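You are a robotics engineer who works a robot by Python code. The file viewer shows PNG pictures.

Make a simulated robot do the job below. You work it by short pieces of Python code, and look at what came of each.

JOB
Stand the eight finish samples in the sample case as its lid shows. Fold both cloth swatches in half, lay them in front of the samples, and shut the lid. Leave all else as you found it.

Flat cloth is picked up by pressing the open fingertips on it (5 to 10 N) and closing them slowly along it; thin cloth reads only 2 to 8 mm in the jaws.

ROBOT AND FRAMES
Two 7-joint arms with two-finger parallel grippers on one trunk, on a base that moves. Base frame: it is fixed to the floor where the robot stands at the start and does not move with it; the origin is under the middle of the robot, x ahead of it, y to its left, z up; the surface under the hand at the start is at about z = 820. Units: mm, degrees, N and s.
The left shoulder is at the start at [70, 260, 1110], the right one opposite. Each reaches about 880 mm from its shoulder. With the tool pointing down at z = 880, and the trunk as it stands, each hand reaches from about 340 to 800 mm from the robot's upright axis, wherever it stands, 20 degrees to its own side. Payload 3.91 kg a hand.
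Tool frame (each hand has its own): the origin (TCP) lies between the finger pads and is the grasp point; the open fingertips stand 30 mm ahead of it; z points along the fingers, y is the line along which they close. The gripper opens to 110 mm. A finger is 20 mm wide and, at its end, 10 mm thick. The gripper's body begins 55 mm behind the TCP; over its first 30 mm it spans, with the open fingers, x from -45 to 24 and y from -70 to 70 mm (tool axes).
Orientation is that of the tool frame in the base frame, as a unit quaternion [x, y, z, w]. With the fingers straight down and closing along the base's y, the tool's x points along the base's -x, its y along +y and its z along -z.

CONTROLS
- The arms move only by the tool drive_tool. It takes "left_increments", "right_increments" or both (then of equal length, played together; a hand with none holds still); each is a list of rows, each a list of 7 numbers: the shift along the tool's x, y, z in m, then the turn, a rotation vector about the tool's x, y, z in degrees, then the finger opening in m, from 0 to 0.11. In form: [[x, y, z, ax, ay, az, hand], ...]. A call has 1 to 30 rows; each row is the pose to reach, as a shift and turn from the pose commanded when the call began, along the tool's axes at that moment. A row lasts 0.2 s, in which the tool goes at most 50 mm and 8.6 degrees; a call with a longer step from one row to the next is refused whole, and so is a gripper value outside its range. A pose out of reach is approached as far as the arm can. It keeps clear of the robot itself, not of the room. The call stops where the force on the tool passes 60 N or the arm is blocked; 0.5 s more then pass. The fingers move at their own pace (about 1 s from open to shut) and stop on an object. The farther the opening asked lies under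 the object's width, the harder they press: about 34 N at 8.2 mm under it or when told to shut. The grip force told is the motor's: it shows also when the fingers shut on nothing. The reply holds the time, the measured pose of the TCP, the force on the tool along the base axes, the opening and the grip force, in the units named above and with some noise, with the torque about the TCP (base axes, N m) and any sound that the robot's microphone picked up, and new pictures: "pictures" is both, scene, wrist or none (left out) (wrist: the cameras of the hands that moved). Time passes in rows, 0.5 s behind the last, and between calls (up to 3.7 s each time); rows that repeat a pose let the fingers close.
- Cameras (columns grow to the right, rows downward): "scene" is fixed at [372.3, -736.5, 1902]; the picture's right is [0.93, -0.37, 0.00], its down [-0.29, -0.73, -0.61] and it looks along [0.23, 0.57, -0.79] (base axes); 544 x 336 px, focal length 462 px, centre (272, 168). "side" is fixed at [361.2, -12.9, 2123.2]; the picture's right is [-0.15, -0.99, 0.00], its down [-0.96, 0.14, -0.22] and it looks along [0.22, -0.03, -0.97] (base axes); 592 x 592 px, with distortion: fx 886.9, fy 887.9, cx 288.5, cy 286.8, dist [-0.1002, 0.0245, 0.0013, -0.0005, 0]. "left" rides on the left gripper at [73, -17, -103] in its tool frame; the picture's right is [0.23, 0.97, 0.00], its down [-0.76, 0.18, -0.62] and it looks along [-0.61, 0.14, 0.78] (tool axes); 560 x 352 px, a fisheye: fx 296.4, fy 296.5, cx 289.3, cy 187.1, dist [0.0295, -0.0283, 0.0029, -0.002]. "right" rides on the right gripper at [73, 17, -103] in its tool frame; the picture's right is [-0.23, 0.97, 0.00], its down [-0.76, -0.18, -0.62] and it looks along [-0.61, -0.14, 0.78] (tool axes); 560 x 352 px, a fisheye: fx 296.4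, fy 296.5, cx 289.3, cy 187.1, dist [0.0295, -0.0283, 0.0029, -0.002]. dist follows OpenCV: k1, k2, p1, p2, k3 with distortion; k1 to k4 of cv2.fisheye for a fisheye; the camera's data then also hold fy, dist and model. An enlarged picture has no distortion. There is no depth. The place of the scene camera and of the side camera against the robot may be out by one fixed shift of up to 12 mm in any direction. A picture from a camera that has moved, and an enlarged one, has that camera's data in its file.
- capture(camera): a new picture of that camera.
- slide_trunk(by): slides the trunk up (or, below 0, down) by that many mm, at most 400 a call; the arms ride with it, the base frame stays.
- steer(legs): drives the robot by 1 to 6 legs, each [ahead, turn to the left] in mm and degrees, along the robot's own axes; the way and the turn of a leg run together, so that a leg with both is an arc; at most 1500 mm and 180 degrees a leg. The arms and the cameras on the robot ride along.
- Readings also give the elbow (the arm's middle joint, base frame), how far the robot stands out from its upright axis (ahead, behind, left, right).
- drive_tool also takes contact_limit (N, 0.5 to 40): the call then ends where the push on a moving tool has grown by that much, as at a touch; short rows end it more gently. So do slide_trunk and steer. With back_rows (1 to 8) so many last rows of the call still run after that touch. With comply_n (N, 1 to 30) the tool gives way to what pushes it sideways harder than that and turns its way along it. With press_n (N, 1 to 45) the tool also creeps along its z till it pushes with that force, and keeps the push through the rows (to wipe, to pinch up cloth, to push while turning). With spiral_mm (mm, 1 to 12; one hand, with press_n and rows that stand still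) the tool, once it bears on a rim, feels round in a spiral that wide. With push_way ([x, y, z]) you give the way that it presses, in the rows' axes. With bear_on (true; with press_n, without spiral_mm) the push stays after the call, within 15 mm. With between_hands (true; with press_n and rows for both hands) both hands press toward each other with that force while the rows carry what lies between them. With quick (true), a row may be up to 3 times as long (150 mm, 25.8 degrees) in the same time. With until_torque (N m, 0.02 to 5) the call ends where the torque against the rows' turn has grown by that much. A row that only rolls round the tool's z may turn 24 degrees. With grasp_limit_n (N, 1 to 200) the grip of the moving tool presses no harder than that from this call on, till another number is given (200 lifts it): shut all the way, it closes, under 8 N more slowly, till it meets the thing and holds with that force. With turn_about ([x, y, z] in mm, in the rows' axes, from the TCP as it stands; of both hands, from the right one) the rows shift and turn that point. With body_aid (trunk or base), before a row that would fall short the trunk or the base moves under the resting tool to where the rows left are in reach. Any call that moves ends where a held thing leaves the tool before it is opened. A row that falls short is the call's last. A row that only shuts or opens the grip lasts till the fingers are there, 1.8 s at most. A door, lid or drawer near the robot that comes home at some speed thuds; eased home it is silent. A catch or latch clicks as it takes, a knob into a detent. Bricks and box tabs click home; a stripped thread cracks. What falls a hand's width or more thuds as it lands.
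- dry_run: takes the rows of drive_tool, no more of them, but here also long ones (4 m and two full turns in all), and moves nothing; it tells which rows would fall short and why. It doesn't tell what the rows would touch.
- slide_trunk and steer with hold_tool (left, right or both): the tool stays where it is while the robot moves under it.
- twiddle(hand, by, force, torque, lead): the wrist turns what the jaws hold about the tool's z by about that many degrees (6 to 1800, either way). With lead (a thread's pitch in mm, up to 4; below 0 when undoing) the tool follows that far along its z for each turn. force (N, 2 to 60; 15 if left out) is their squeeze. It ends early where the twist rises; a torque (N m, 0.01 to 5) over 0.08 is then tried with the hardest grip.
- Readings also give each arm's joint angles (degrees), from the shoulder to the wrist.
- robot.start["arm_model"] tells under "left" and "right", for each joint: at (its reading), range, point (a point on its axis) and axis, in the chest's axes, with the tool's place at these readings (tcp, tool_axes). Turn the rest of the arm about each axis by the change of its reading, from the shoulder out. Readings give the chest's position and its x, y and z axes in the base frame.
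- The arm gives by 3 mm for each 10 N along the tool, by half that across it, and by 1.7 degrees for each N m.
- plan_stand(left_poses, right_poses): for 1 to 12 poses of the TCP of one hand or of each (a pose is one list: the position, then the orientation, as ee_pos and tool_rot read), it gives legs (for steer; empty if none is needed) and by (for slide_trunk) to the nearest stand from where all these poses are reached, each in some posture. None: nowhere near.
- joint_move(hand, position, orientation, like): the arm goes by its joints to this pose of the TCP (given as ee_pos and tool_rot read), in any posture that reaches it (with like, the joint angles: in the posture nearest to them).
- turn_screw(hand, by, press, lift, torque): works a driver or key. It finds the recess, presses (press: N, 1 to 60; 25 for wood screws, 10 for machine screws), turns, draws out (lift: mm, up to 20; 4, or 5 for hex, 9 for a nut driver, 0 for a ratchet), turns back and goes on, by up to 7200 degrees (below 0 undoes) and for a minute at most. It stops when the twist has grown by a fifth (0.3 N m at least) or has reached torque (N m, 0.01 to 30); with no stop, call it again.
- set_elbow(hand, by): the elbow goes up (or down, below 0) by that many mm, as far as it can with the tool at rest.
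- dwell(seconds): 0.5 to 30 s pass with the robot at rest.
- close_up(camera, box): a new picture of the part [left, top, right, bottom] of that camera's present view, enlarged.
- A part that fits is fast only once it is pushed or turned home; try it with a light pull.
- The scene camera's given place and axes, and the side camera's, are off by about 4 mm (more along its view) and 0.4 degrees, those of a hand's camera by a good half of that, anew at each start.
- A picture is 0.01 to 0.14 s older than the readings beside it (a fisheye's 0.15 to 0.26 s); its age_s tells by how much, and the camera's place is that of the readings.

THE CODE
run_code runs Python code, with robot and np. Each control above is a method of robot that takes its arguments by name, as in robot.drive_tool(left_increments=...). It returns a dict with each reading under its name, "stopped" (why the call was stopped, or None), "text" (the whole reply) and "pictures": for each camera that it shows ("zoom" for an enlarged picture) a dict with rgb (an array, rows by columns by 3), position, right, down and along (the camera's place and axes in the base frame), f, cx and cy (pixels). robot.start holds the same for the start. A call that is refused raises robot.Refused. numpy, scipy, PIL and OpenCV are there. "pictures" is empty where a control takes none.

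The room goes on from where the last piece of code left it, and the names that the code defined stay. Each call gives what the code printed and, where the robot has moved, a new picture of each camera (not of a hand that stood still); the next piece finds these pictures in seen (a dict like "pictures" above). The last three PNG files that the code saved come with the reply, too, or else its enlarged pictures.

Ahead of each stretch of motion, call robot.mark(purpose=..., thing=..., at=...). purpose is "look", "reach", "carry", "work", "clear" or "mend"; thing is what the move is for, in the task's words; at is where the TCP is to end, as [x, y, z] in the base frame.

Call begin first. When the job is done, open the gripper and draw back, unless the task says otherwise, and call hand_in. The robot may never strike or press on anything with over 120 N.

Request:
begin()

```text
The code runs in /workdir/runs/start0.
clock: 0.0
left_ee_pos: [586.2, 239.5, 992.0]
left_tool_rot: [0.0, 1.0, 0.0, 0.0]
left_force: [0.0, 0.0, 0.0]
left_wrist_torque: [0.0, 0.0, 0.0]
left_grip_width: 110.0
left_finger_force: 0.1
left_joint angles: [123.2, 21.5, -124.5, 85.1, -71.7, 32.2, 149.4]
left_elbow: [382.0, 375.0, 1293.0]
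right_ee_pos: [553.1, -308.3, 958.3]
right_tool_rot: [0.003, 1.0, -0.002, -0.002]
right_force: [0.0, 0.0, 0.0]
right_wrist_torque: [0.0, 0.0, 0.0]
right_grip_width: 110.0
right_finger_force: 0.1
right_joint angles: [122.2, 33.2, -124.6, 95.3, -72.3, 24.9, 148.3]
right_elbow: [359.0, -446.0, 1271.0]
trunk travel left (down, up): [-620.0, 320.0]
robot x, y, heading: [-2.5, 1.7, -0.0]
stands out: [640.0, 280.0, 460.0, 530.0]
chest position: [0.2, -0.0, 1109.6]
chest axes: [[1.0, 0.0, -0.0002], [0.0, 1.0, 0.0], [0.0002, 0.0, 1.0]]
at 0 s; pictures: scene, right, left, side
```

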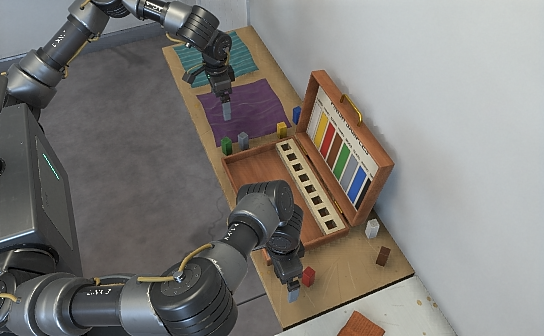

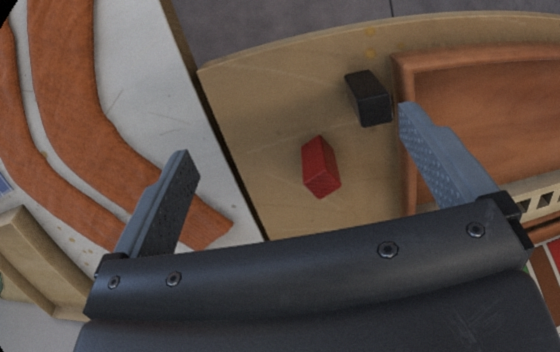

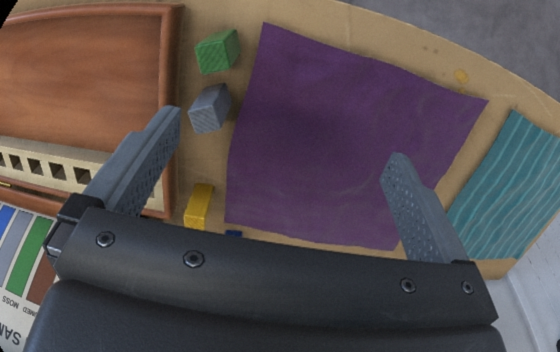

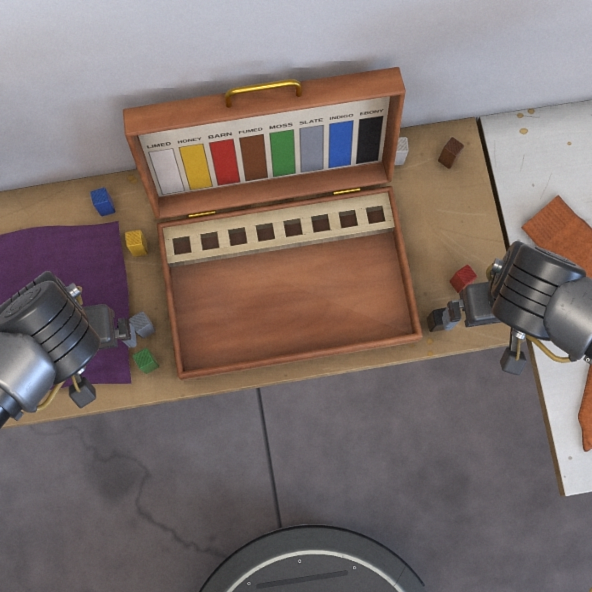

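```python
import pickle, json
from PIL import Image
print(robot.start.keys())
for k,v in robot.start['pictures'].items():
    print(k,{a:(b if a!='rgb' else b.shape) for a,b in v.items()})
print(robot.start['arm_model'])
r=robot.close_up(camera='side',box=[110,50,430,290])
print(r.keys(), {a:(b if a!='rgb' else b.shape) for a,b in r['pictures']['zoom'].items()})
r2=robot.close_up(camera='scene',box=[150,10,430,336])
```

```text
dict_keys(['stopped', 'text', 'clock', 'left_ee_pos', 'left_tool_rot', 'left_force', 'left_wrist_torque', 'left_grip_width', 'left_finger_force', 'left_joint angles', 'left_elbow', 'right_ee_pos', 'right_tool_rot', 'right_force', 'right_wrist_torque', 'right_grip_width', 'right_finger_force', 'right_joint angles', 'right_elbow', 'trunk travel left (down, up)', 'robot x, y, heading', 'stands out', 'chest position', 'chest axes', 'pictures', 'arm_model'])
scene {'position': array([ 372.3, -736.5, 1902. ]), 'right': array([ 0.9305, -0.3662,  0.    ]), 'down': array([-0.2888, -0.7337, -0.615 ]), 'along': array([ 0.2253,  0.5723, -0.7885]), 'f': 461.6, 'cx': 272.0, 'cy': 168.0, 'age_s': 0.114, 'rgb': (336, 544, 3)}
right {'position': array([ 481.1, -289.7, 1061.9]), 'right': array([ 0.2359,  0.9717, -0.0051]), 'down': array([ 0.7613, -0.1815,  0.6224]), 'along': array([ 0.6039, -0.1507, -0.7827]), 'f': 296.4, 'cx': 289.3, 'cy': 187.1, 'fy': 296.5, 'dist': array([ 0.0295, -0.0283,  0.0029, -0.002 ]), 'model': 'fisheye', 'age_s': 0.184, 'rgb': (352, 560, 3)}
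left {'position': array([ 513.6,  221.7, 1094.9]), 'right': array([-0.2265,  0.974 , -0.001 ]), 'down': array([0.761 , 0.1776, 0.624 ]), 'along': array([ 0.608 ,  0.1405, -0.7814]), 'f': 296.4, 'cx': 289.3, 'cy': 187.1, 'fy': 296.5, 'dist': array([ 0.0295, -0.0283,  0.0029, -0.002 ]), 'model': 'fisheye', 'age_s': 0.203, 'rgb': (352, 560, 3)}
side {'position': array([ 361.2,  -12.9, 2123.2]), 'right': array([-0.146 , -0.9893,  0.    ]), 'down': array([-0.9645,  0.1424, -0.2223]), 'along': array([ 0.2199, -0.0325, -0.975 ]), 'f': 886.9, 'cx': 288.5, 'cy': 286.8, 'fy': 887.9, 'dist': array([-0.1002,  0.0245,  0.0013, -0.0005,  0.    ]), 'model': 'radial', 'age_s': 0.095, 'rgb': (592, 592, 3)}
{'left': {'at': [123.18, 21.52, -124.55, 85.14, -71.72, 32.21, 149.44], 'range': [[-66.0, 170.0], [-23.0, 147.0], [-147.0, 147.0], [2.0, 144.0], [-84.0, 84.0], [-115.0, 115.0], [-172.0, 172.0]], 'point': [[69.8, 187.8, 0.1], [69.8, 260.2, 0.1], [158.2, 301.8, 57.9], [381.9, 375.2, 183.2], [550.0, 218.6, 138.2], [585.6, 239.6, 72.7], [585.6, 239.6, 17.7]], 'axis': [[0.0, -1.0, 0.0], [-0.5474, 0.0, 0.8369], [-0.7786, -0.3668, -0.5092], [0.2768, 0.5276, -0.8032], [-0.7281, -0.4304, -0.5336], [-0.5087, 0.861, -0.0004], [-0.0008, -0.0001, 1.0]], 'slides': [False, False, False, False, False, False, False], 'tcp': [585.8, 239.6, -117.3], 'tool_axes': [[-1.0, -0.0002, -0.0008], [-0.0002, 1.0, 0.0001], [0.0008, 0.0001, -1.0]]}, 'right': {'at': [122.17, 33.19, -124.56, 95.3, -72.28, 24.93, 148.26], 'range': [[-66.0, 170.0], [-23.0, 147.0], [-147.0, 147.0], [2.0, 144.0], [-84.0, 84.0], [-115.0, 115.0], [-172.0, 172.0]], 'point': [[69.8, -187.8, 0.1], [69.8, -260.1, 0.1], [150.2, -322.3, 50.7], [359.0, -445.9, 161.3], [525.6, -289.8, 109.3], [553.1, -307.5, 39.0], [553.0, -307.7, -16.0]], 'axis':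 [[0.0, -1.0, 0.0], [0.5325, 0.0, -0.8464], [0.7083, -0.5474, 0.4457], [-0.1757, 0.4748, 0.8624], [0.7685, -0.4814, 0.4216], [0.5326, 0.8463, -0.0046], [-0.0024, -0.0039, -1.0]], 'slides': [False, False, False, False, False, False, False], 'tcp': [552.7, -308.2, -151.0], 'tool_axes': [[-1.0, 0.0078, 0.0023], [0.0078, 1.0, -0.0039], [-0.0024, -0.0039, -1.0]]}}
dict_keys(['stopped', 'text', '1.83 times; it has an f, cx and cy of its own', 'pictures']) {'position': array([ 361.2,  -12.9, 2123.2]), 'right': array([-0.146 , -0.9893,  0.    ]), 'down': array([-0.9645,  0.1424, -0.2223]), 'along': array([ 0.2199, -0.0325, -0.975 ]), 'f': 1622.5, 'cx': 330.2, 'cy': 512.0, 'age_s': 0.095, 'rgb': (592, 592, 3)}
at 0 s; pictures: 002_zoom.png, 003_zoom.png
```

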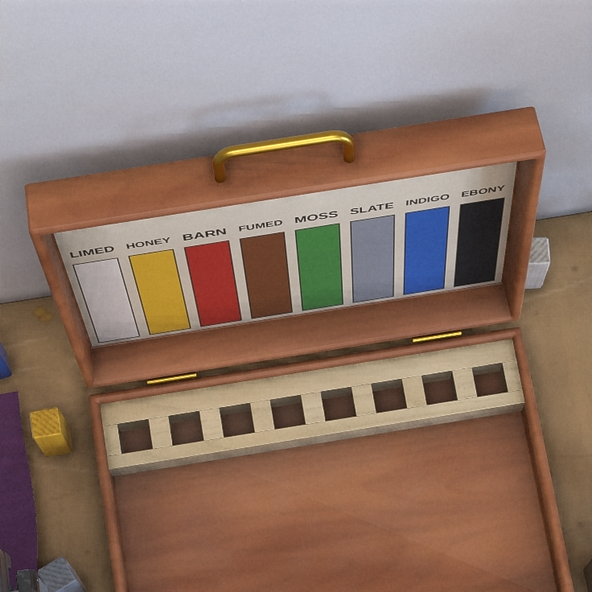

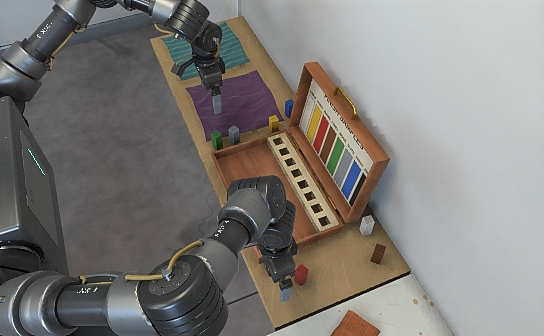

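```python
import cv2
from scipy.spatial.transform import Rotation as Rot
from scipy.optimize import least_squares
def ray(p,u,v):
    m=p.get('model')
    f=p['f'];fy=p.get('fy',f)
    K=np.array([[f,0,p['cx']],[0,fy,p['cy']],[0,0,1.]])
    pt=np.array([[[u,v]]],float)
    if m=='fisheye': x,y=cv2.fisheye.undistortPoints(pt,K,np.array(p['dist'],float))[0,0]
    elif m=='radial': x,y=cv2.undistortPoints(pt,K,np.array(p['dist'],float))[0,0]
    else: x,y=(u-p['cx'])/f,(v-p['cy'])/fy
    d=x*np.array(p['right'])+y*np.array(p['down'])+np.array(p['along'])
    return np.array(p['position'],float),d/np.linalg.norm(d)
def hit(p,u,v,z):
    o,d=ray(p,u,v); return o+d*(z-o[2])/d[2]
def proj(p,X):
    X=np.atleast_2d(np.array(X,float))-np.array(p['position'])
    c=np.stack([X@np.array(p['right']),X@np.array(p['down']),X@np.array(p['along'])],1)
    f=p['f'];fy=p.get('fy',f)
    K=np.array([[f,0,p['cx']],[0,fy,p['cy']],[0,0,1.]])
    m=p.get('model')
    if m=='fisheye': uv=cv2.fisheye.projectPoints(c.reshape(-1,1,3),np.zeros(3),np.zeros(3),K,np.array(p['dist'],float))[0]
    elif m=='radial': uv=cv2.projectPoints(c,np.zeros(3),np.zeros(3),K,np.array(p['dist'],float))[0]
    else: uv=np.stack([c[:,0]/c[:,2]*f+p['cx'],c[:,1]/c[:,2]*fy+p['cy']],1)
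    return uv.reshape(-1,2)
def tri(*obs):
    A=np.zeros((3,3));b=np.zeros(3);rs=[]
    for p,u,v in obs:
        o,d=ray(p,u,v);M=np.eye(3)-np.outer(d,d);A+=M;b+=M@o;rs.append((o,M))
    X=np.linalg.solve(A,b)
    return X.round(1),[round(float(np.linalg.norm(M@(X-o))),1) for o,M in rs]
def zoom(cam,box):
    return robot.close_up(camera=cam,box=box)['pictures']['zoom']
def save(p,name,s=1):
    im=p['rgb'] if isinstance(p,dict) else p
    if s!=1: im=cv2.resize(im,None,fx=s,fy=s,interpolation=cv2.INTER_CUBIC)
    Image.fromarray(im).save(name)
S0=robot.start['pictures']
zA=zoom('scene',[160,20,300,160]); zB=zoom('scene',[270,55,400,170]); zC=zoom('scene',[280,170,420,310])
save(zA,'a.png',2);save(zB,'b.png',2);save(zC,'c.png',2)
for z in (zA,zB,zC): print(z['rgb'].shape,z['f'],z['cx'],z['cy'],z['along'])
```

```text
(336, 544, 3) 1107.8 372.8 355.2 [ 0.2253  0.5723 -0.7885]
(336, 544, 3) 1348.6 87.9 330.2 [ 0.2253  0.5723 -0.7885]
(336, 544, 3) 1107.8 84.8 -4.8 [ 0.2253  0.5723 -0.7885]
at 0 s; pictures: a.png, b.png, c.png
```

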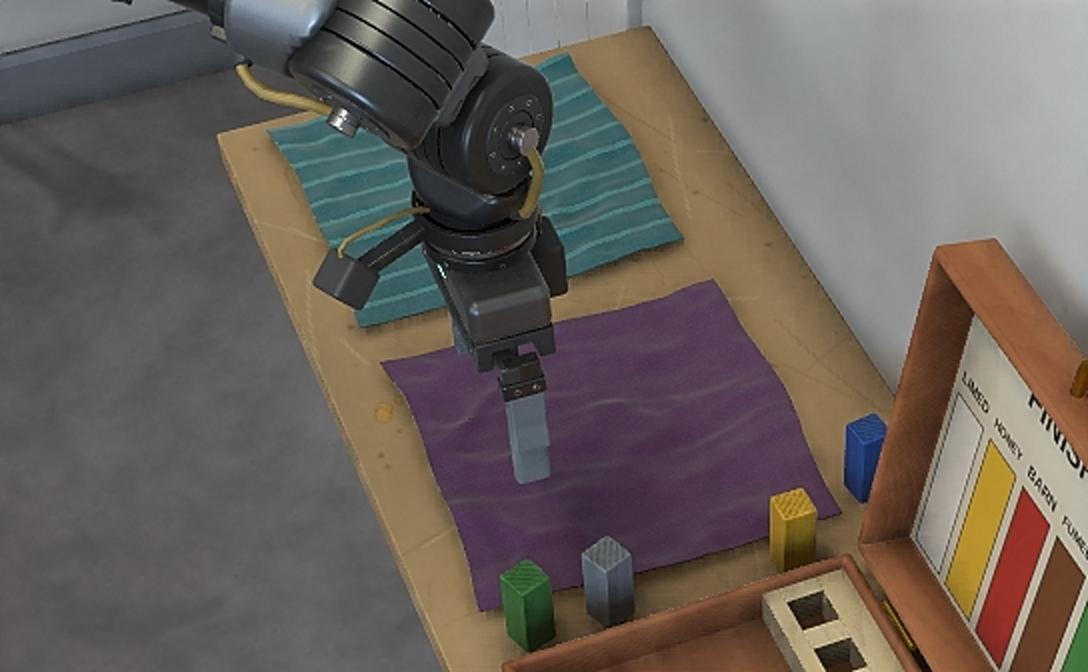

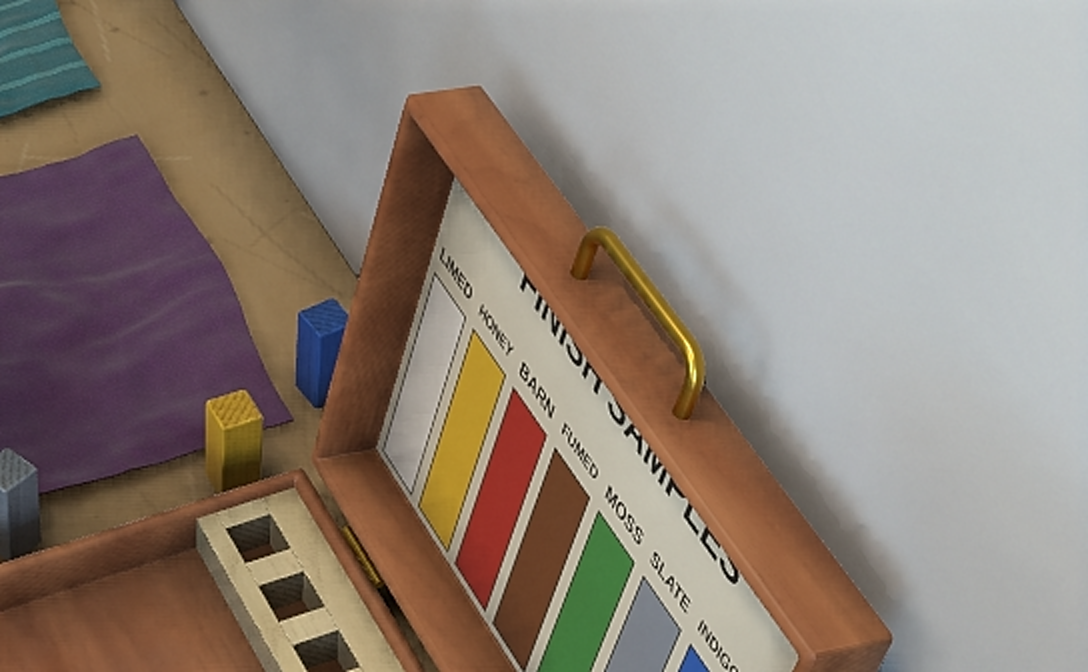

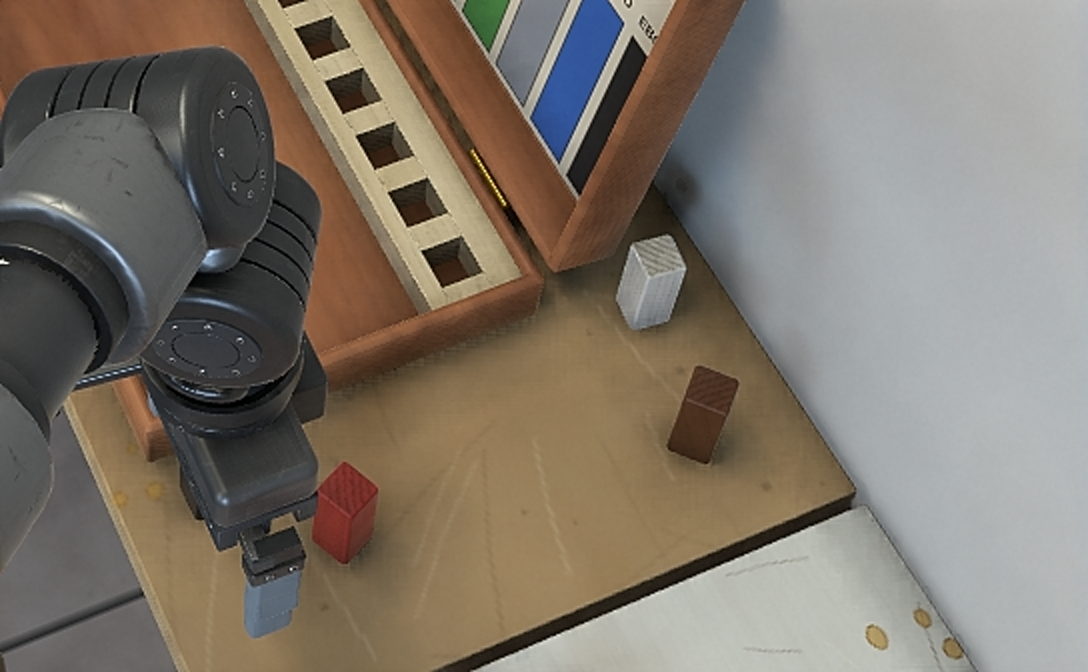

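```python
zD=zoom('side',[70,170,200,300]); zE=zoom('side',[370,110,490,230]); zF=zoom('side',[90,280,210,400]); zG=zoom('side',[390,240,510,360])
zH=zoom('side',[150,185,280,315]); zI=zoom('side',[280,165,410,295])
save(np.hstack([zD['rgb'],zF['rgb']]),'a.png');save(np.hstack([zE['rgb'],zG['rgb']]),'b.png');save(np.hstack([zH['rgb'],zI['rgb']]),'c.png')
```

```text
at 0 s; pictures: a.png, b.png, c.png
```

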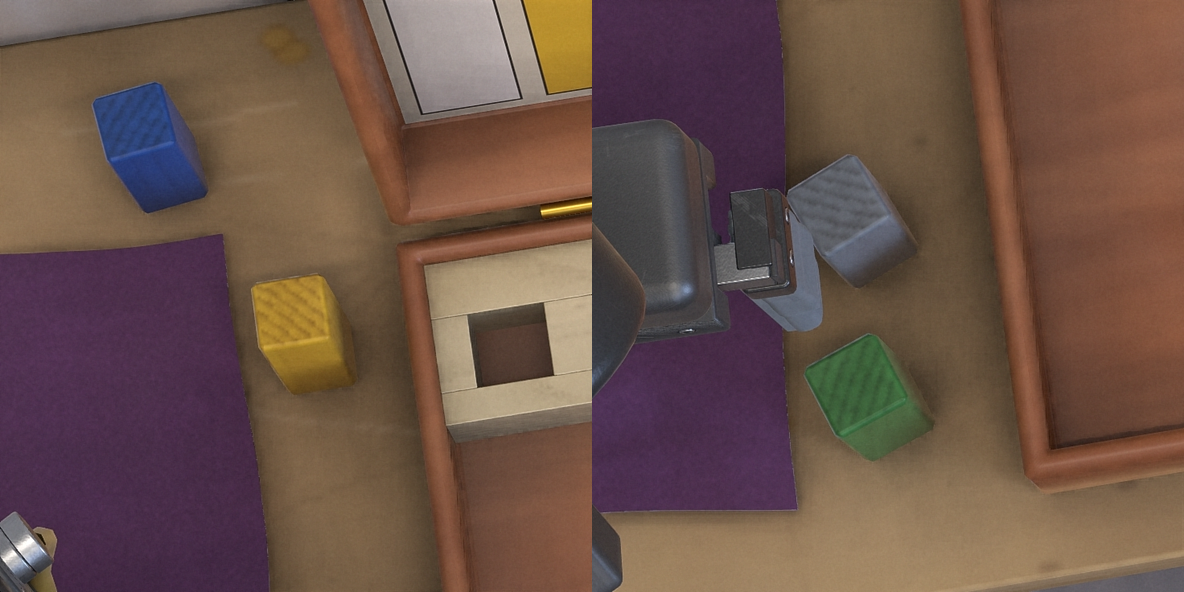

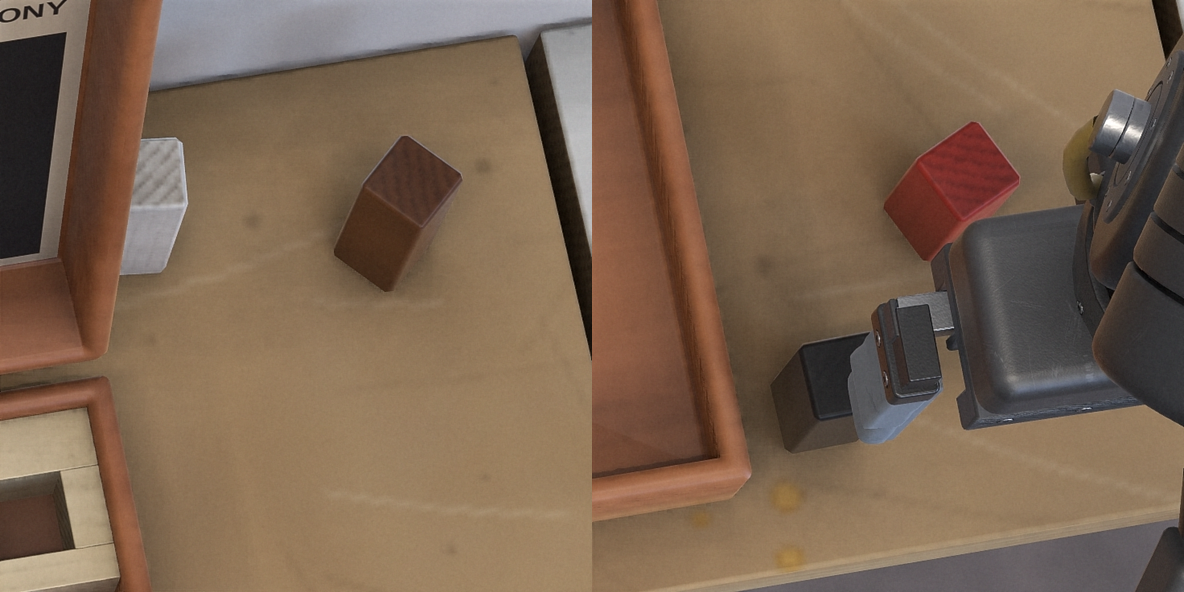

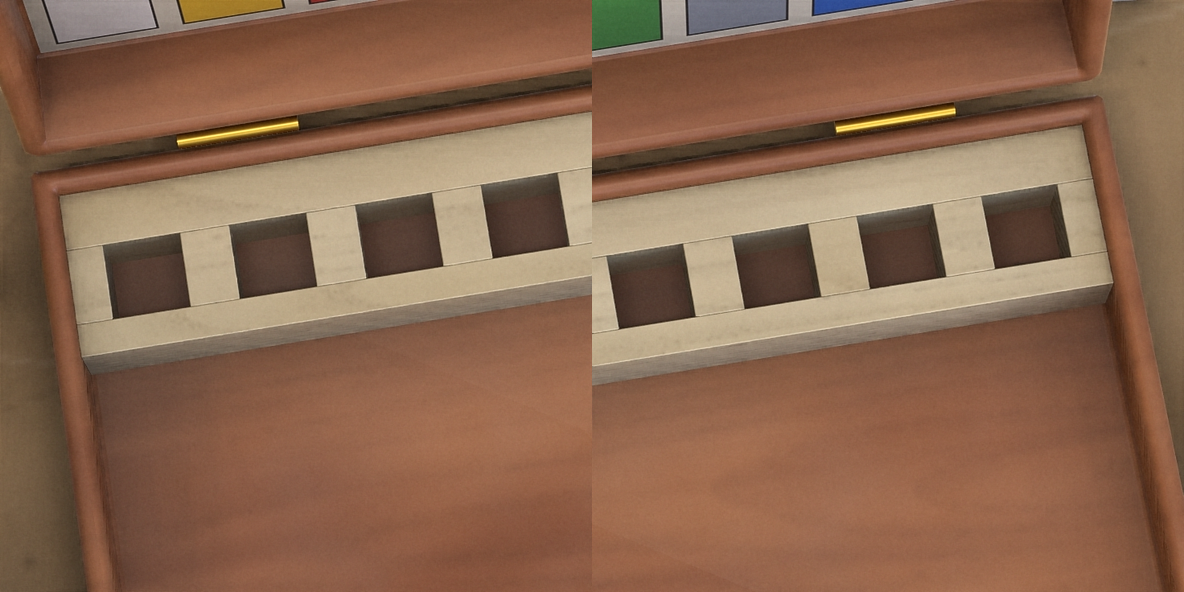

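```python
zL1=zoom('left',[130,0,310,150]); zL2=zoom('left',[0,110,260,260]); zR1=zoom('right',[260,30,440,210]); zR2=zoom('right',[400,130,560,290])
for z in (zL1,zL2,zR1,zR2): print(z['rgb'].shape,z['f'],z['cx'],z['cy'],z['along'])
save(zL1,'a.png',2);save(zL2,'b.png',2);save(zR1,'c.png',2)
```

```text
(560, 560, 3) 718.7 502.0 619.8 [ 0.608   0.1405 -0.7814]
(560, 560, 3) 390.6 598.5 284.5 [ 0.608   0.1405 -0.7814]
(560, 560, 3) 769.0 84.1 494.9 [ 0.6039 -0.1507 -0.7827]
(560, 560, 3) 569.2 -222.8 209.6 [ 0.6039 -0.1507 -0.7827]
at 0 s; pictures: a.png, b.png, c.png
```

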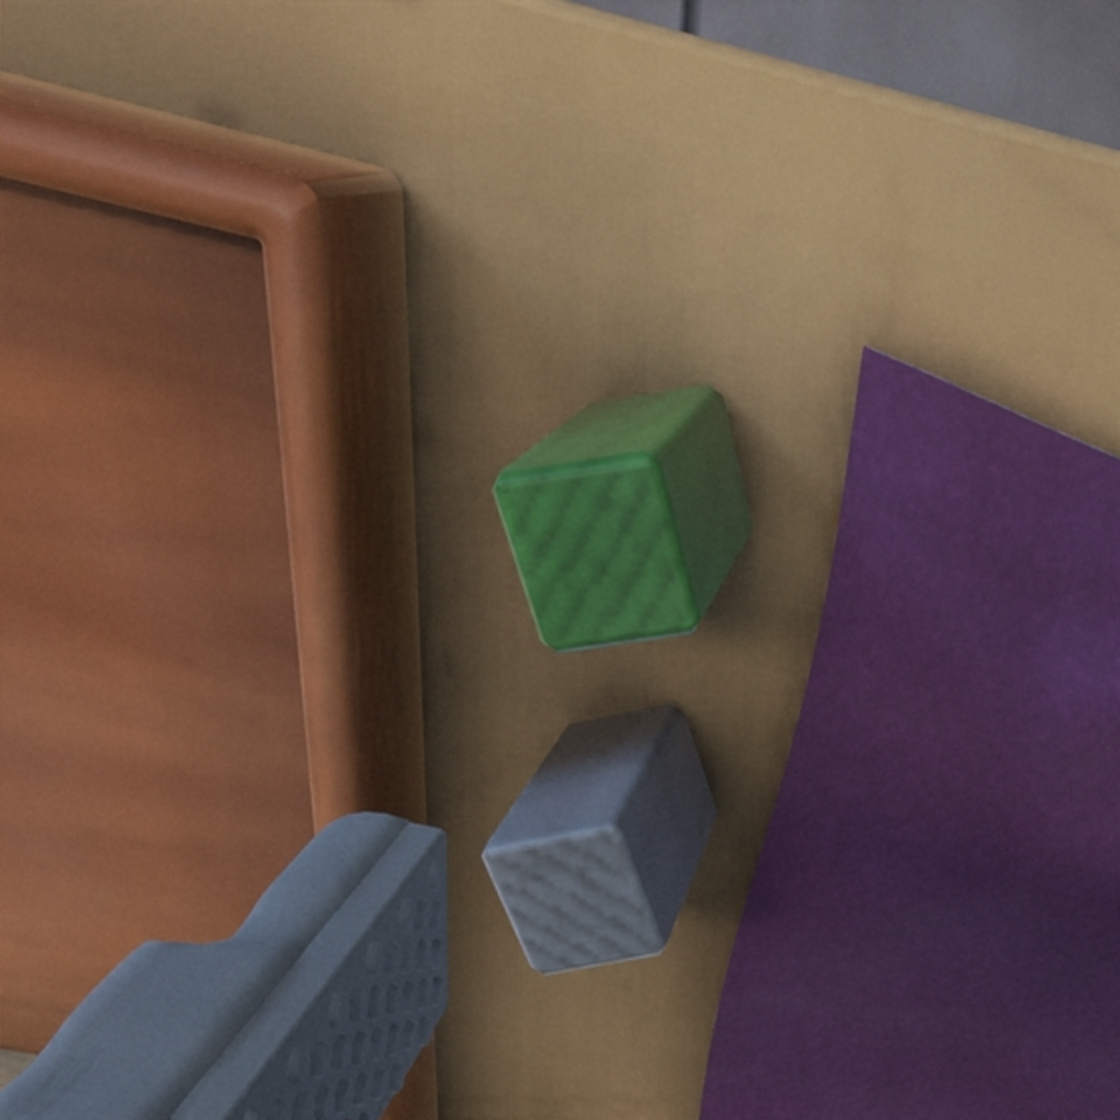

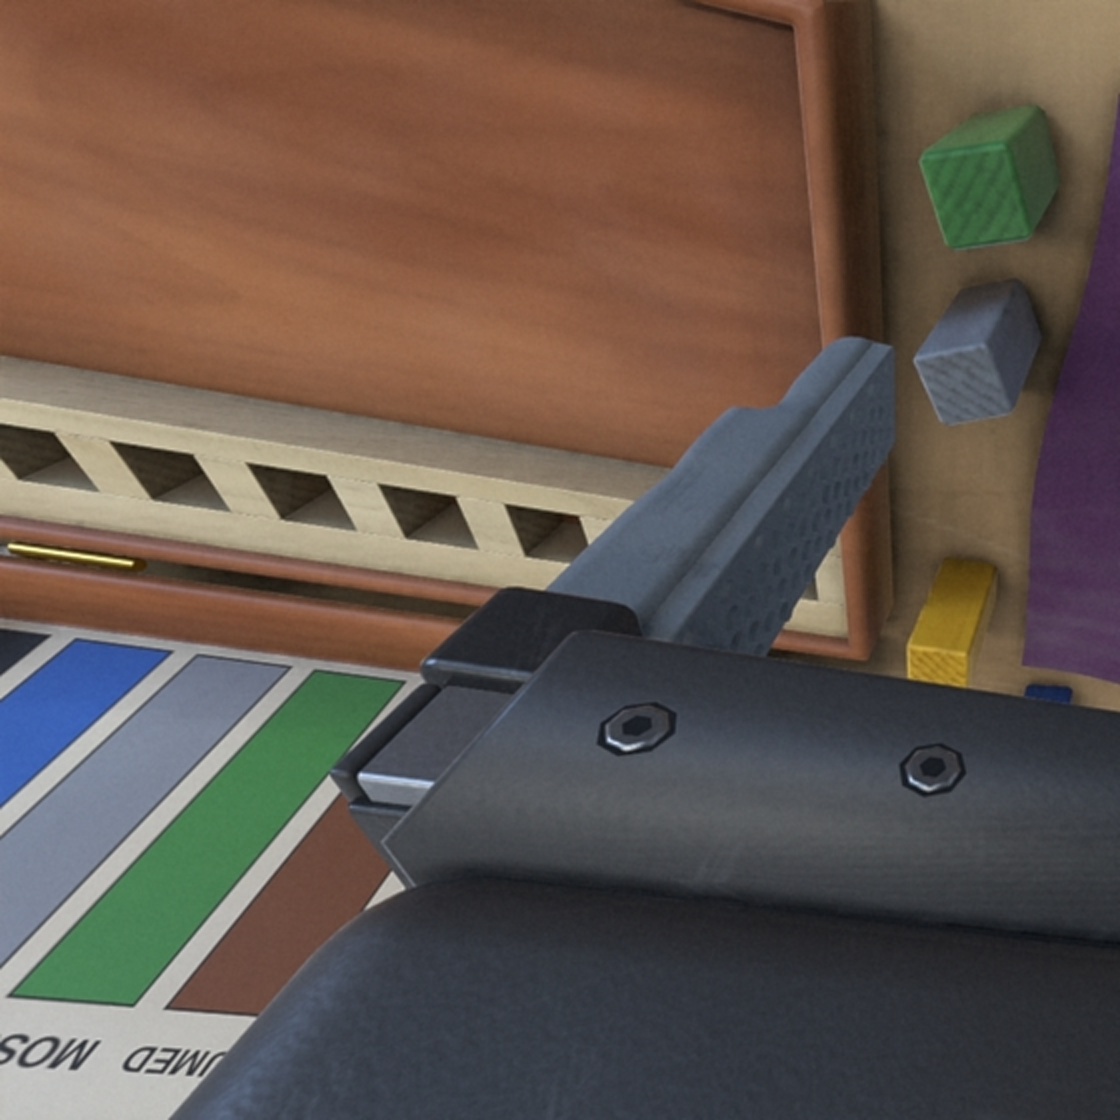

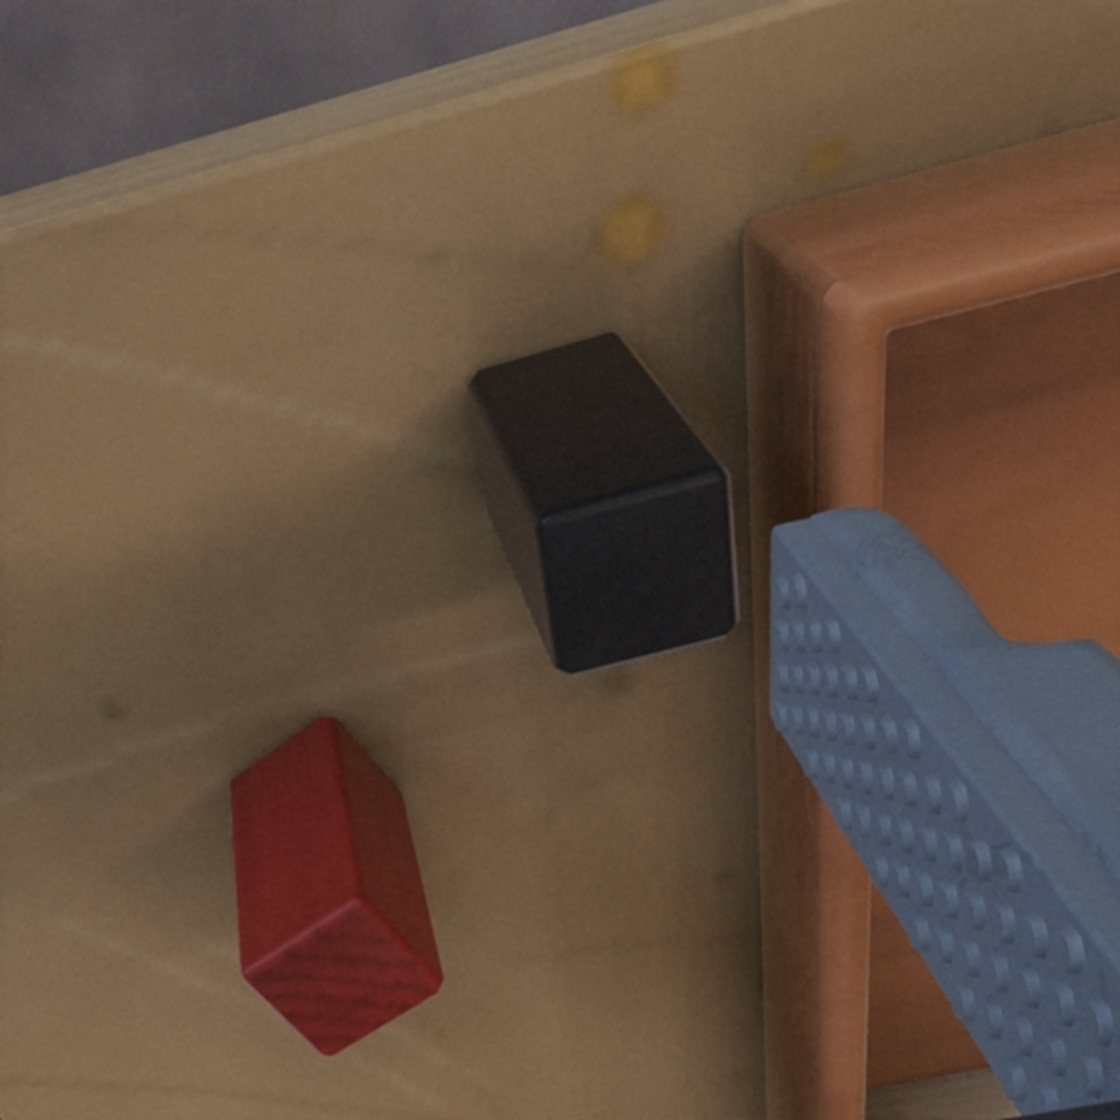

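```python
OBS={}
def ob(name,p,cam,u,v,s=1,off=0,w=1.0):
    OBS.setdefault(name,[]).append((p,cam,(u-off)/s,v/s,w))
def obs(names,p,cam,pts,s=1,off=0,w=1.0):
    for n,q in zip(names,pts):
        if q is not None: ob(n,p,cam,q[0],q[1],s,off,w)
def N(b): return [b+str(i) for i in range(4)]
# order by side view: going far-left, far-right, near-right, near-left
obs(N('green'),zF,'side',[(803,372),(873,331),(908,398),(840,436)],1,592)
obs(N('green'),zL1,'left',[(700,632),(550,654),(492,487),(657,452)],2)
obs(N('green'),zA,'scene',[(527,558),(552,577),(526,595),(500,576)],2)
obs(N('gray'),zF,'side',[(786,192),(851,153),(891,212),(827,254)],1,592)
obs(N('gray'),zL1,'left',[(665,953),(538,976),(481,852),(614,824)],2)
obs(N('gray'),zA,'scene',[(608,535),(631,555),(605,573),(582,553)],2)
obs(N('red'),zG,'side',[(918,160),(975,119),(1021,180),(963,222)],1,592)
obs(N('red'),zR1,'right',[(445,985),(329,1058),(241,975),(358,899)],2)
obs(N('red'),zC,'scene',[(345,461),(379,490),(351,519),(317,489)],2)
obs(N('black'),zG,'side',[(800,343),None,None,(814,420)],1,592)
obs(N('black'),zR1,'right',[(739,630),None,None,(728,468)],2)
ob('pNR',zL1,'left',864,345,2);ob('pNR',zF,'side',797,510,1,592);ob('pNR',zA,'scene',480,612,2)
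ob('pFR',zD,'side',222,234);ob('pFR',zA,'scene',842,515,2);ob('pFR',zL2,'left',1024,665,2);ob('pFR',zB,'scene',293,422,2)
ob('s1',zR1,'right',642,82,2);ob('s1',zG,'side',790,558,1,592);ob('s1',zC,'scene',121,498,2)
ob('s2',zR1,'right',630,232,2);ob('s2',zG,'side',787,495,1,592);ob('s2',zC,'scene',154,489,2)
HS={1:[(103,246),(180,234),(190,306),(113,319)],2:[(229,226),(306,213),(316,286),(240,298)],3:[(355,206),(432,193),(443,265),(366,278)],4:[(481,185),(557,173),(569,245),(492,258)],
5:[(607,256),(683,244),(695,316),(619,329)],6:[(732,236),(808,224),(820,296),(744,308)],7:[(857,217),(933,204),(945,276),(869,289)],8:[(982,196),(1057,184),(1070,256),(995,269)]}
for k,v in HS.items(): obs(N('h%d_'%k),zH if k<5 else zI,'side',v,1,0 if k<5 else 592)
obs(N('h4_'),zL2,'left',[(478,549),(409,538),(380,484),(455,495)],2)
obs(N('h5_'),zL2,'left',[(357,531),(283,521),(246,462),(326,475)],2)
obs(N('h6_'),zL2,'left',[(231,512),(154,500),(110,441),(193,454)],2)
obs(N('h8_'),zC,'scene',[(462,236),(484,272),(443,289),(421,252)],2)
obs(N('h7_'),zC,'scene',[(427,177),(448,212),(407,228),(387,193)],2)
obs(N('h1_'),zB,'scene',[(270,514),(288,548),(243,563),(226,528)],2)
obs(N('h2_'),zB,'scene',[(303,572),(322,606),(278,622),(260,587)],2)
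for n,o in OBS.items():
    if len(o)>1: print(n,tri(*[(p,u,v) for p,c,u,v,w in o]),[c for p,c,u,v,w in o])
```

```text
green0 (array([585.5, 186.5, 855.8]), [7.2, 5.4, 1.9]) ['side', 'left', 'scene']
green1 (array([594.3, 164.1, 857.2]), [7.0, 4.8, 2.3]) ['side', 'left', 'scene']
green2 (array([573.2, 155.5, 857. ]), [6.8, 3.3, 3.7]) ['side', 'left', 'scene']
green3 (array([564. , 177.9, 854.8]), [6.2, 3.5, 3.2]) ['side', 'left', 'scene']
gray0 (array([639.6, 185.2, 859.3]), [7.5, 7.2, 1.5]) ['side', 'left', 'scene']
gray1 (array([648.2, 163.9, 860. ]), [7.0, 7.6, 1.5]) ['side', 'left', 'scene']
gray2 (array([627.8, 154.2, 860. ]), [6.2, 6.2, 0.5]) ['side', 'left', 'scene']
gray3 (array([618.7, 175.3, 859.2]), [7.1, 5.9, 1.5]) ['side', 'left', 'scene']
red0 (array([ 635.1, -295.1,  870.9]), [7.6, 11.5, 7.6]) ['side', 'right', 'scene']
red1 (array([ 646. , -315.1,  868.8]), [7.8, 11.4, 7.0]) ['side', 'right', 'scene']
red2 (array([ 626.3, -325. ,  868.1]), [8.5, 10.8, 6.2]) ['side', 'right', 'scene']
red3 (array([ 615.4, -304.8,  870.7]), [8.2, 10.7, 7.0]) ['side', 'right', 'scene']
black0 (array([ 572.3, -247.6,  901.1]), [2.8, 2.8]) ['side', 'right']
black3 (array([ 550.5, -248.2,  904.1]), [1.0, 1.0]) ['side', 'right']
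pNR (array([552. , 202.1, 798.5]), [3.4, 6.4, 3.9]) ['left', 'side', 'scene']
pFR (array([807.2, 193. , 807.6]), [7.4, 2.9, 11.5, 2.6]) ['side', 'scene', 'left', 'scene']
s1 (array([ 529.2, -246.9,  817.1]), [11.3, 6.4, 9.4]) ['right', 'side', 'scene']
s2 (array([ 547.7, -249.3,  817.8]), [10.9, 5.9, 8.7]) ['right', 'side', 'scene']
h1_0 (array([753.2, 106.3, 839.5]), [3.7, 3.7]) ['side', 'scene']
h1_1 (array([752.8,  80.4, 840.9]), [3.3, 3.3]) ['side', 'scene']
h1_2 (array([727.8,  80.2, 840.1]), [3.1, 3.1]) ['side', 'scene']
h1_3 (array([728.1, 106. , 839.3]), [3.9, 3.9]) ['side', 'scene']
h2_0 (array([754. ,  64.1, 839.1]), [3.6, 3.6]) ['side', 'scene']
h2_1 (array([753.6,  38.1, 841.6]), [3.2, 3.2]) ['side', 'scene']
h2_2 (array([729.1,  38.1, 839.6]), [3.6, 3.6]) ['side', 'scene']
h2_3 (array([729.5,  63.6, 838.3]), [4.0, 4.0]) ['side', 'scene']
h4_0 (array([754.9, -16.8, 847.4]), [6.2, 6.2]) ['side', 'left']
h4_1 (array([755.9, -42.4, 846.3]), [6.4, 6.4]) ['side', 'left']
h4_2 (array([730.9, -43.2, 846. ]), [6.1, 6.1]) ['side', 'left']
h4_3 (array([729.8, -17.4, 846.4]), [6.0, 6.0]) ['side', 'left']
h5_0 (array([755.7, -59.3, 847.5]), [6.1, 6.1]) ['side', 'left']
h5_1 (array([756.4, -84.8, 847.6]), [6.4, 6.4]) ['side', 'left']
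h5_2 (array([731. , -85.8, 846.9]), [5.6, 5.6]) ['side', 'left']
h5_3 (array([730.4, -60. , 846.9]), [5.9, 5.9]) ['side', 'left']
h6_0 (array([ 756.4, -101.7,  847.8]), [5.9, 5.9]) ['side', 'left']
h6_1 (array([ 757. , -127.4,  847.5]), [5.9, 5.9]) ['side', 'left']
h6_2 (array([ 731.6, -127.9,  847.4]), [5.5, 5.5]) ['side', 'left']
h6_3 (array([ 731.2, -102.3,  847.2]), [5.6, 5.6]) ['side', 'left']
h7_0 (array([ 757.1, -147.4,  843.6]), [4.2, 4.2]) ['side', 'scene']
h7_1 (array([ 757.8, -173.1,  844.1]), [4.3, 4.3]) ['side', 'scene']
h7_2 (array([ 732.8, -173.2,  842.1]), [4.0, 4.0]) ['side', 'scene']
h7_3 (array([ 732.4, -147.6,  841.3]), [4.1, 4.1]) ['side', 'scene']
h8_0 (array([ 758.3, -189.8,  843.4]), [4.3, 4.3]) ['side', 'scene']
h8_1 (array([ 759. , -215.3,  843.8]), [4.5, 4.5]) ['side', 'scene']
h8_2 (array([ 734.2, -215.6,  841.5]), [4.4, 4.4]) ['side', 'scene']
h8_3 (array([ 733.1, -190.1,  842. ]), [4.3, 4.3]) ['side', 'scene']
at 0 s; pictures: none, as the robot has not moved
```

```python
CAL={c:np.zeros(6) for c in ('side','scene','left','right')}
def corr(p,cam,cal=None):
    c=(cal or CAL)[cam]; q=dict(p)
    A=np.stack([p['right'],p['down'],p['along']],1)
    # orthonormalise
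    U,_,Vt=np.linalg.svd(A);A=U@Vt
    if cam in('left','right'): q['position']=p['position']+A@c[:3]
    else: q['position']=p['position']+c[:3]
    A2=A@Rot.from_rotvec(np.radians(c[3:])).as_matrix()
    q['right'],q['down'],q['along']=A2.T
    return q
def fproj(q,X):
    if q.get('model'): return proj(q,X)[0]
    d=X-q['position'];z=d@q['along']
    return np.array([d@q['right']/z*q['f']+q['cx'],d@q['down']/z*q['f']+q['cy']])
LEVEL={}  # name-> group with a shared height
KNOWN={}  # name-> (xyz, sigma)
EXTRA=[]
def level_of(n):
    if n in LEVEL: return LEVEL[n]
    if n[0]=='h' and n[1].isdigit(): return 'rack'
    if n[:-1] in('green','gray','red','black','blue','yellow','white','brown'): return 'top'
    if n in('s1','s2','s3'): return 'table'
    return None
def BA(verbose=True):
    global PT,LV
    names=[n for n,o in OBS.items() if len(o)>1 or level_of(n) or n in KNOWN]
    lv=sorted({level_of(n) for n in names if level_of(n)})
    init={'rack':846,'top':870,'table':820}
    X0=[]
    for n in names:
        o=OBS[n]
        if len({c for _,c,_,_,_ in o})>1: X0.append(tri(*[(corr(p,c),u,v) for p,c,u,v,w in o])[0])
        elif n in KNOWN: X0.append(KNOWN[n][0])
        else: X0.append(hit(corr(o[0][0],o[0][1]),o[0][2],o[0][3],init.get(level_of(n),850)))
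    cams=list(CAL)
    x0=np.concatenate([np.concatenate([CAL[c] for c in cams]),np.zeros(3),[init.get(l,850) for l in lv],np.ravel(X0)])
    def unpack(x):
        cal={c:x[6*i:6*i+6] for i,c in enumerate(cams)}
        return cal,x[24:27],dict(zip(lv,x[27:27+len(lv)])),dict(zip(names,x[27+len(lv):].reshape(-1,3)))
    def res(x,det=False):
        cal,sh,L,P=unpack(x);r=[];cache={};D=[]
        for n in names:
            for p,c,u,v,w in OBS[n]:
                k=id(p)
                if k not in cache: cache[k]=corr(p,c,cal)
                q=cache[k];e=fproj(q,P[n])-[u,v]
                emm=e*np.dot(P[n]-q['position'],q['along'])/q['f']
                sig={'side':0.5,'scene':0.8,'left':0.6,'right':0.6}[c]/w
                r+=list(emm/sig);D.append((n,c,emm.round(1)))
            if level_of(n): r.append((P[n][2]-L[level_of(n)])/0.3)
            if n in KNOWN: r+=list((P[n]-KNOWN[n][0])/KNOWN[n][1])
        for c in('side','scene'): r+=list((cal[c][:3]-sh)/3.5)+list(cal[c][3:]/0.3)
        for c in('left','right'): r+=list(cal[c][:3]/1.8)+list(cal[c][3:]/0.18)
        r+=list(sh/6)
        if 'table' in L: r.append((L['table']-820)/5)
        for f in EXTRA: r+=list(f(L,P))
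        return D if det else np.array(r)
    s=least_squares(res,x0,loss='soft_l1',f_scale=2.0,x_scale='jac',max_nfev=30)
    cal,sh,LV,PT=unpack(s.x)
    for c in cams: CAL[c]=cal[c].copy()
    if verbose:
        print('cost',s.cost,'shift',sh.round(1),{k:round(v,1) for k,v in LV.items()})
        for c in cams: print(c,CAL[c].round(2))
        print('big:',[d for d in res(s.x,True) if np.abs(d[2]).max()>1.2])
BA()
def sq(P):
    P=np.array(P)[:,:2];c=P.mean(0);E=np.roll(P,-1,0)-P
    a=np.degrees(np.angle(np.sum(np.exp(4j*np.arctan2(E[:,1],E[:,0]))))/4)
    return c.round(1),round(a,1),np.linalg.norm(E,axis=1).round(1)
for b in ['green','gray','red']+['h%d_'%k for k in range(1,9)]: print(b,sq([PT[n] for n in N(b)]))
for n in('pNR','pFR','s1','s2','black0','black3'): print(n,PT[n].round(1))
```

```text
cost 30.325009092046475 shift [-1.2  6.2  5.9] {'rack': np.float64(849.4), 'table': np.float64(818.0), 'top': np.float64(874.6)}
side [ 1.86  7.79  6.15  0.06 -0.24 -0.09]
scene [-4.9   6.71  7.56  0.26 -0.1   0.22]
left [ 0.98 -2.24  2.14  0.14  0.14 -0.08]
right [-2.51 -0.03  1.01 -0.01 -0.15  0.09]
big: [('green2', 'scene', array([-1.4,  0.5]))]
green (array([575.2, 178.9]), np.float64(22.3), array([23.1, 22.3, 22.9, 22.4]))
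gray (array([629. , 178.1]), np.float64(24.9), array([22.2, 22. , 22.3, 22.6]))
red (array([ 629.4, -302.3]), np.float64(26.5), array([22.1, 22.5, 22.2, 22.4]))
h1_ (array([739.8, 106.6]), np.float64(0.7), array([25.6, 25.1, 25.5, 25.2]))
h2_ (array([740.8,  64.4]), np.float64(1.0), array([25.5, 25.2, 25.2, 24.9]))
h3_ (array([741.7,  22.2]), np.float64(1.2), array([25.9, 25.1, 25.8, 25.1]))
h4_ (array([742.5, -19.9]), np.float64(1.4), array([25. , 25.2, 25.5, 25.5]))
h5_ (array([743.4, -62.3]), np.float64(1.3), array([25.4, 25.6, 25.6, 25.5]))
h6_ (array([ 744.3, -104.4]), np.float64(1.0), array([25.4, 25.4, 25.5, 25.3]))
h7_ (array([ 745. , -146.4]), np.float64(1.1), array([25.7, 25.4, 25.6, 25.3]))
h8_ (array([ 746. , -188.8]), np.float64(1.3), array([25.5, 25.4, 25.5, 25.7]))
pNR [548.5 208.1 821. ]
pFR [802.4 202.6 818.5]
s1 [ 529.3 -238.7  817.9]
s2 [ 548.2 -241.1  818. ]
black0 [ 584.5 -242.6  874.6]
black3 [ 561.7 -243.   874.6]
at 0 s; pictures: none, as the robot has not moved
```

```python
z0=r['pictures']['zoom']
obs(N('blue'),zD,'side',[(92,99),(162,81),(177,140),(107,159)])
obs(N('blue'),zB,'scene',[(331,298),None,(315,328),(297,311)],2)
obs(N('yellow'),zD,'side',[(250,283),(325,273),(333,338),(259,349)])
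obs(N('yellow'),zB,'scene',[(247,389),(264,414),(221,427),(205,400)],2)
obs(N('white'),zE,'side',[None,(183,137),(188,205),None])
obs(N('white'),zC,'scene',[(669,233),(686,265),(648,278),(631,243)],2)
obs(N('brown'),zE,'side',[(404,133),(463,173),(422,228),(362,187)])
obs(N('brown'),zC,'scene',[(740,376),(727,413),(685,400),(698,364)],2)
obs(N('black'),zR1,'right',[None,(560,676),(538,518),None],2)
BA()
for b in ['green','gray','red','blue','yellow','white','brown','black']: print(b,sq([PT[n] for n in N(b)]))
def T(*o): return tri(*[(corr(p,c),u,v) for p,c,u,v in o])
def Hh(p,c,u,v,z): return hit(corr(p,c),u,v,z).round(1)
print('lid TL rim',T((z0,'side',28,232),(zB,'scene',408/2,96/2)))
print('lid TL back',T((z0,'side',25,185),(zB,'scene',481/2,85/2)))
print('lid TR back',T((z0,'side',535,107),(zB,'scene',893/2,637/2)))
print('lid BL rim',T((z0,'side',88,388),(zB,'scene',315/2,459/2)))
print('lid BR rim',T((z0,'side',523,318),(zC,'scene',553/2,272/2)))
print('handle Lfoot',T((z0,'side',221,178),(zB,'scene',580/2,272/2)))
print('handle Rfoot',T((z0,'side',350,158),(zB,'scene',682/2,412/2)))
print('handle Lbar',T((z0,'side',222,154),(zB,'scene',597/2,236/2)))
print('handle Rbar',T((z0,'side',345,136),(zB,'scene',699/2,365/2)))
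print('hinge L',T((zH,'side',178,143),(zB,'scene',345/2,529/2)),T((zH,'side',299,124),(zB,'scene',382/2,587/2)))
print('hinge R',T((zI,'side',836-592,129),(zC,'scene',473/2,151/2)),T((zI,'side',955-592,110),(zC,'scene',506/2,206/2)))
print('case FL top',T((zH,'side',32,174),(zB,'scene',303/2,468/2)))
print('case FR top',T((zI,'side',1102-592,96),(zC,'scene',545/2,279/2)))
print('case NL inner top',T((zF,'side',1050-592,448),(zL1,'left',262/2,240/2)))
print('case NR inner top',T((zG,'side',720-592,458),(zR1,'right',888/2,330/2)))
print('case NL bottom',Hh(zL1,'left',403/2,175/2,820),'NR',Hh(zR1,'right',742/2,222/2,820))
print('rack front L', Hh(zH,'side',83,358,849.4),'R',Hh(zI,'side',1112-592,283,849.4),'back',Hh(zH,'side',61,196,849.4),Hh(zI,'side',1083-592,125,849.4))
for n,(u,v) in dict(pNL=(381,361),pFL=(714,280),tNR=(360,327),tFR=(684,239),tFL=(565,52),tNL=(266,130),tabNL=(218,134),tabFL=(650,27)).items(): print(n,Hh(zA,'scene',u/2,v/2,820))
print('table FR',Hh(zE,'side',518,35,819),Hh(zC,'scene',856/2,492/2,819))
for n,(u,v) in dict(pNL=(488,100),pFL=(394,251),tNR=(511,109)).items(): print(n,Hh(S0['left'],'left',u,v,820))
```

```text
cost 55.21852640247736 shift [ 2.4 11.6  2.7] {'rack': np.float64(852.5), 'table': np.float64(822.2), 'top': np.float64(878.6)}
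side [ 5.34 13.27  1.01 -0.02 -0.02 -0.13]
scene [ 0.34 12.8   5.45  0.14 -0.26  0.39]
left [-0.34 -1.55  1.18  0.16  0.16 -0.08]
right [-0.3   0.96 -0.89 -0.02 -0.03  0.1 ]
big: [('green2', 'scene', array([-1.6,  0.4])), ('red1', 'scene', array([ 0.1, -1.6])), ('blue2', 'scene', array([2.4, 4.5])), ('yellow1', 'scene', array([-0.7,  2.1])), ('yellow2', 'scene', array([0.7, 1.6])), ('white1', 'scene', array([0.4, 1.3]))]
green (array([574.5, 178.2]), np.float64(22.3), array([22.8, 22. , 22.7, 22.2]))
gray (array([627.8, 177.4]), np.float64(24.8), array([22. , 21.8, 22. , 22.4]))
red (array([ 628.3, -299.5]), np.float64(26.5), array([22. , 22.4, 22.1, 22.2]))
blue (array([824. , 217.4]), np.float64(7.2), array([23.4, 21.5, 22.8, 21.4]))
yellow (array([752.2, 173.2]), np.float64(0.3), array([23.9, 22.7, 23.6, 22.9]))
white (array([ 839.9, -238. ]), np.float64(-5.1), array([22.7, 22.3, 22.8, 22.3]))
brown (array([ 826. , -318.3]), np.float64(44.9), array([22.3, 22.2, 22.5, 22.2]))
black (array([ 572.9, -251.9]), np.float64(2.0), array([22.8, 22.2, 23.2, 22.7]))
lid TL rim (array([ 823.4,  141.8, 1089.2]), [0.6, 0.6])
lid TL back (array([ 860.4,  140.9, 1084.5]), [0.8, 0.8])
lid TR back (array([ 866.3, -216.4, 1086.1]), [0.4, 0.4])
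lid BL rim (array([782.8, 138.6, 861.4]), [1.3, 1.3])
lid BR rim (array([ 787.5, -220.2,  866.6]), [0.5, 0.5])
handle Lfoot (array([ 843. ,    6.6, 1090.9]), [0.6, 0.6])
handle Rfoot (array([ 844.8,  -83. , 1090.5]), [0.4, 0.4])
handle Lbar (array([ 848.2,    3.7, 1113.5]), [0.8, 0.8])
handle Rbar (array([ 850.6,  -80.2, 1113.2]), [0.4, 0.4])
hinge L (array([779.8,  90.3, 859.2]), [0.2, 0.2]) (array([782.2,  50.2, 856. ]), [0.7, 0.7])
hinge R (array([ 784.7, -129.2,  859.3]), [0.3, 0.3]) (array([ 785.4, -169.2,  859.3]), [0.2, 0.2])
case FL top (array([777.3, 139.3, 856.5]), [0.4, 0.4])
case FR top (array([ 783.9, -218.4,  858. ]), [0.4, 0.4])
case NL inner top (array([550.8, 127. , 856.5]), [0.0, 0.0])
case NR inner top (array([ 557.3, -214.9,  856.7]), [0.3, 0.3])
case NL bottom [543.1 134.1 820. ] NR [ 550.7 -222.8  820. ]
rack front L [714.4 130.5 849.4] R [ 721.7 -212.1  849.4] back [770.3 131.4 849.4] [ 777.2 -211.8  849.4]
pNL [554.6 463.5 820. ]
pFL [805.7 454.7 820. ]
tNR [550.3 503.7 820. ]
tFR [801.5 506.1 820. ]
tFL [793.7 759.9 820. ]
tNL [542.9 752.7 820. ]
tabNL [506.7 762.1 820. ]
tabFL [869.5 765.7 820. ]
table FR [ 892.4 -376.7  819. ] [ 891.6 -376.5  819. ]
pNL [553.2 457.8 820. ]
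pFL [808.2 453.9 820. ]
tNR [550.3 498.  820. ]
at 0 s; pictures: none, as the robot has not moved
```

```python
zJ=zoom('side',[420,230,570,380]); zK=zoom('side',[10,265,160,415])
zM=zoom('scene',[180,10,260,130]); zN=zoom('scene',[250,200,330,310]); zO=zoom('scene',[340,190,440,300])
save(np.hstack([zK['rgb'],zJ['rgb']]),'a.png');save(np.hstack([zM['rgb'][:,150:400],zN['rgb'][:,150:400]]),'b.png',3);save(zO,'c.png',2)
```

```text
at 0 s; pictures: a.png, b.png, c.png
```

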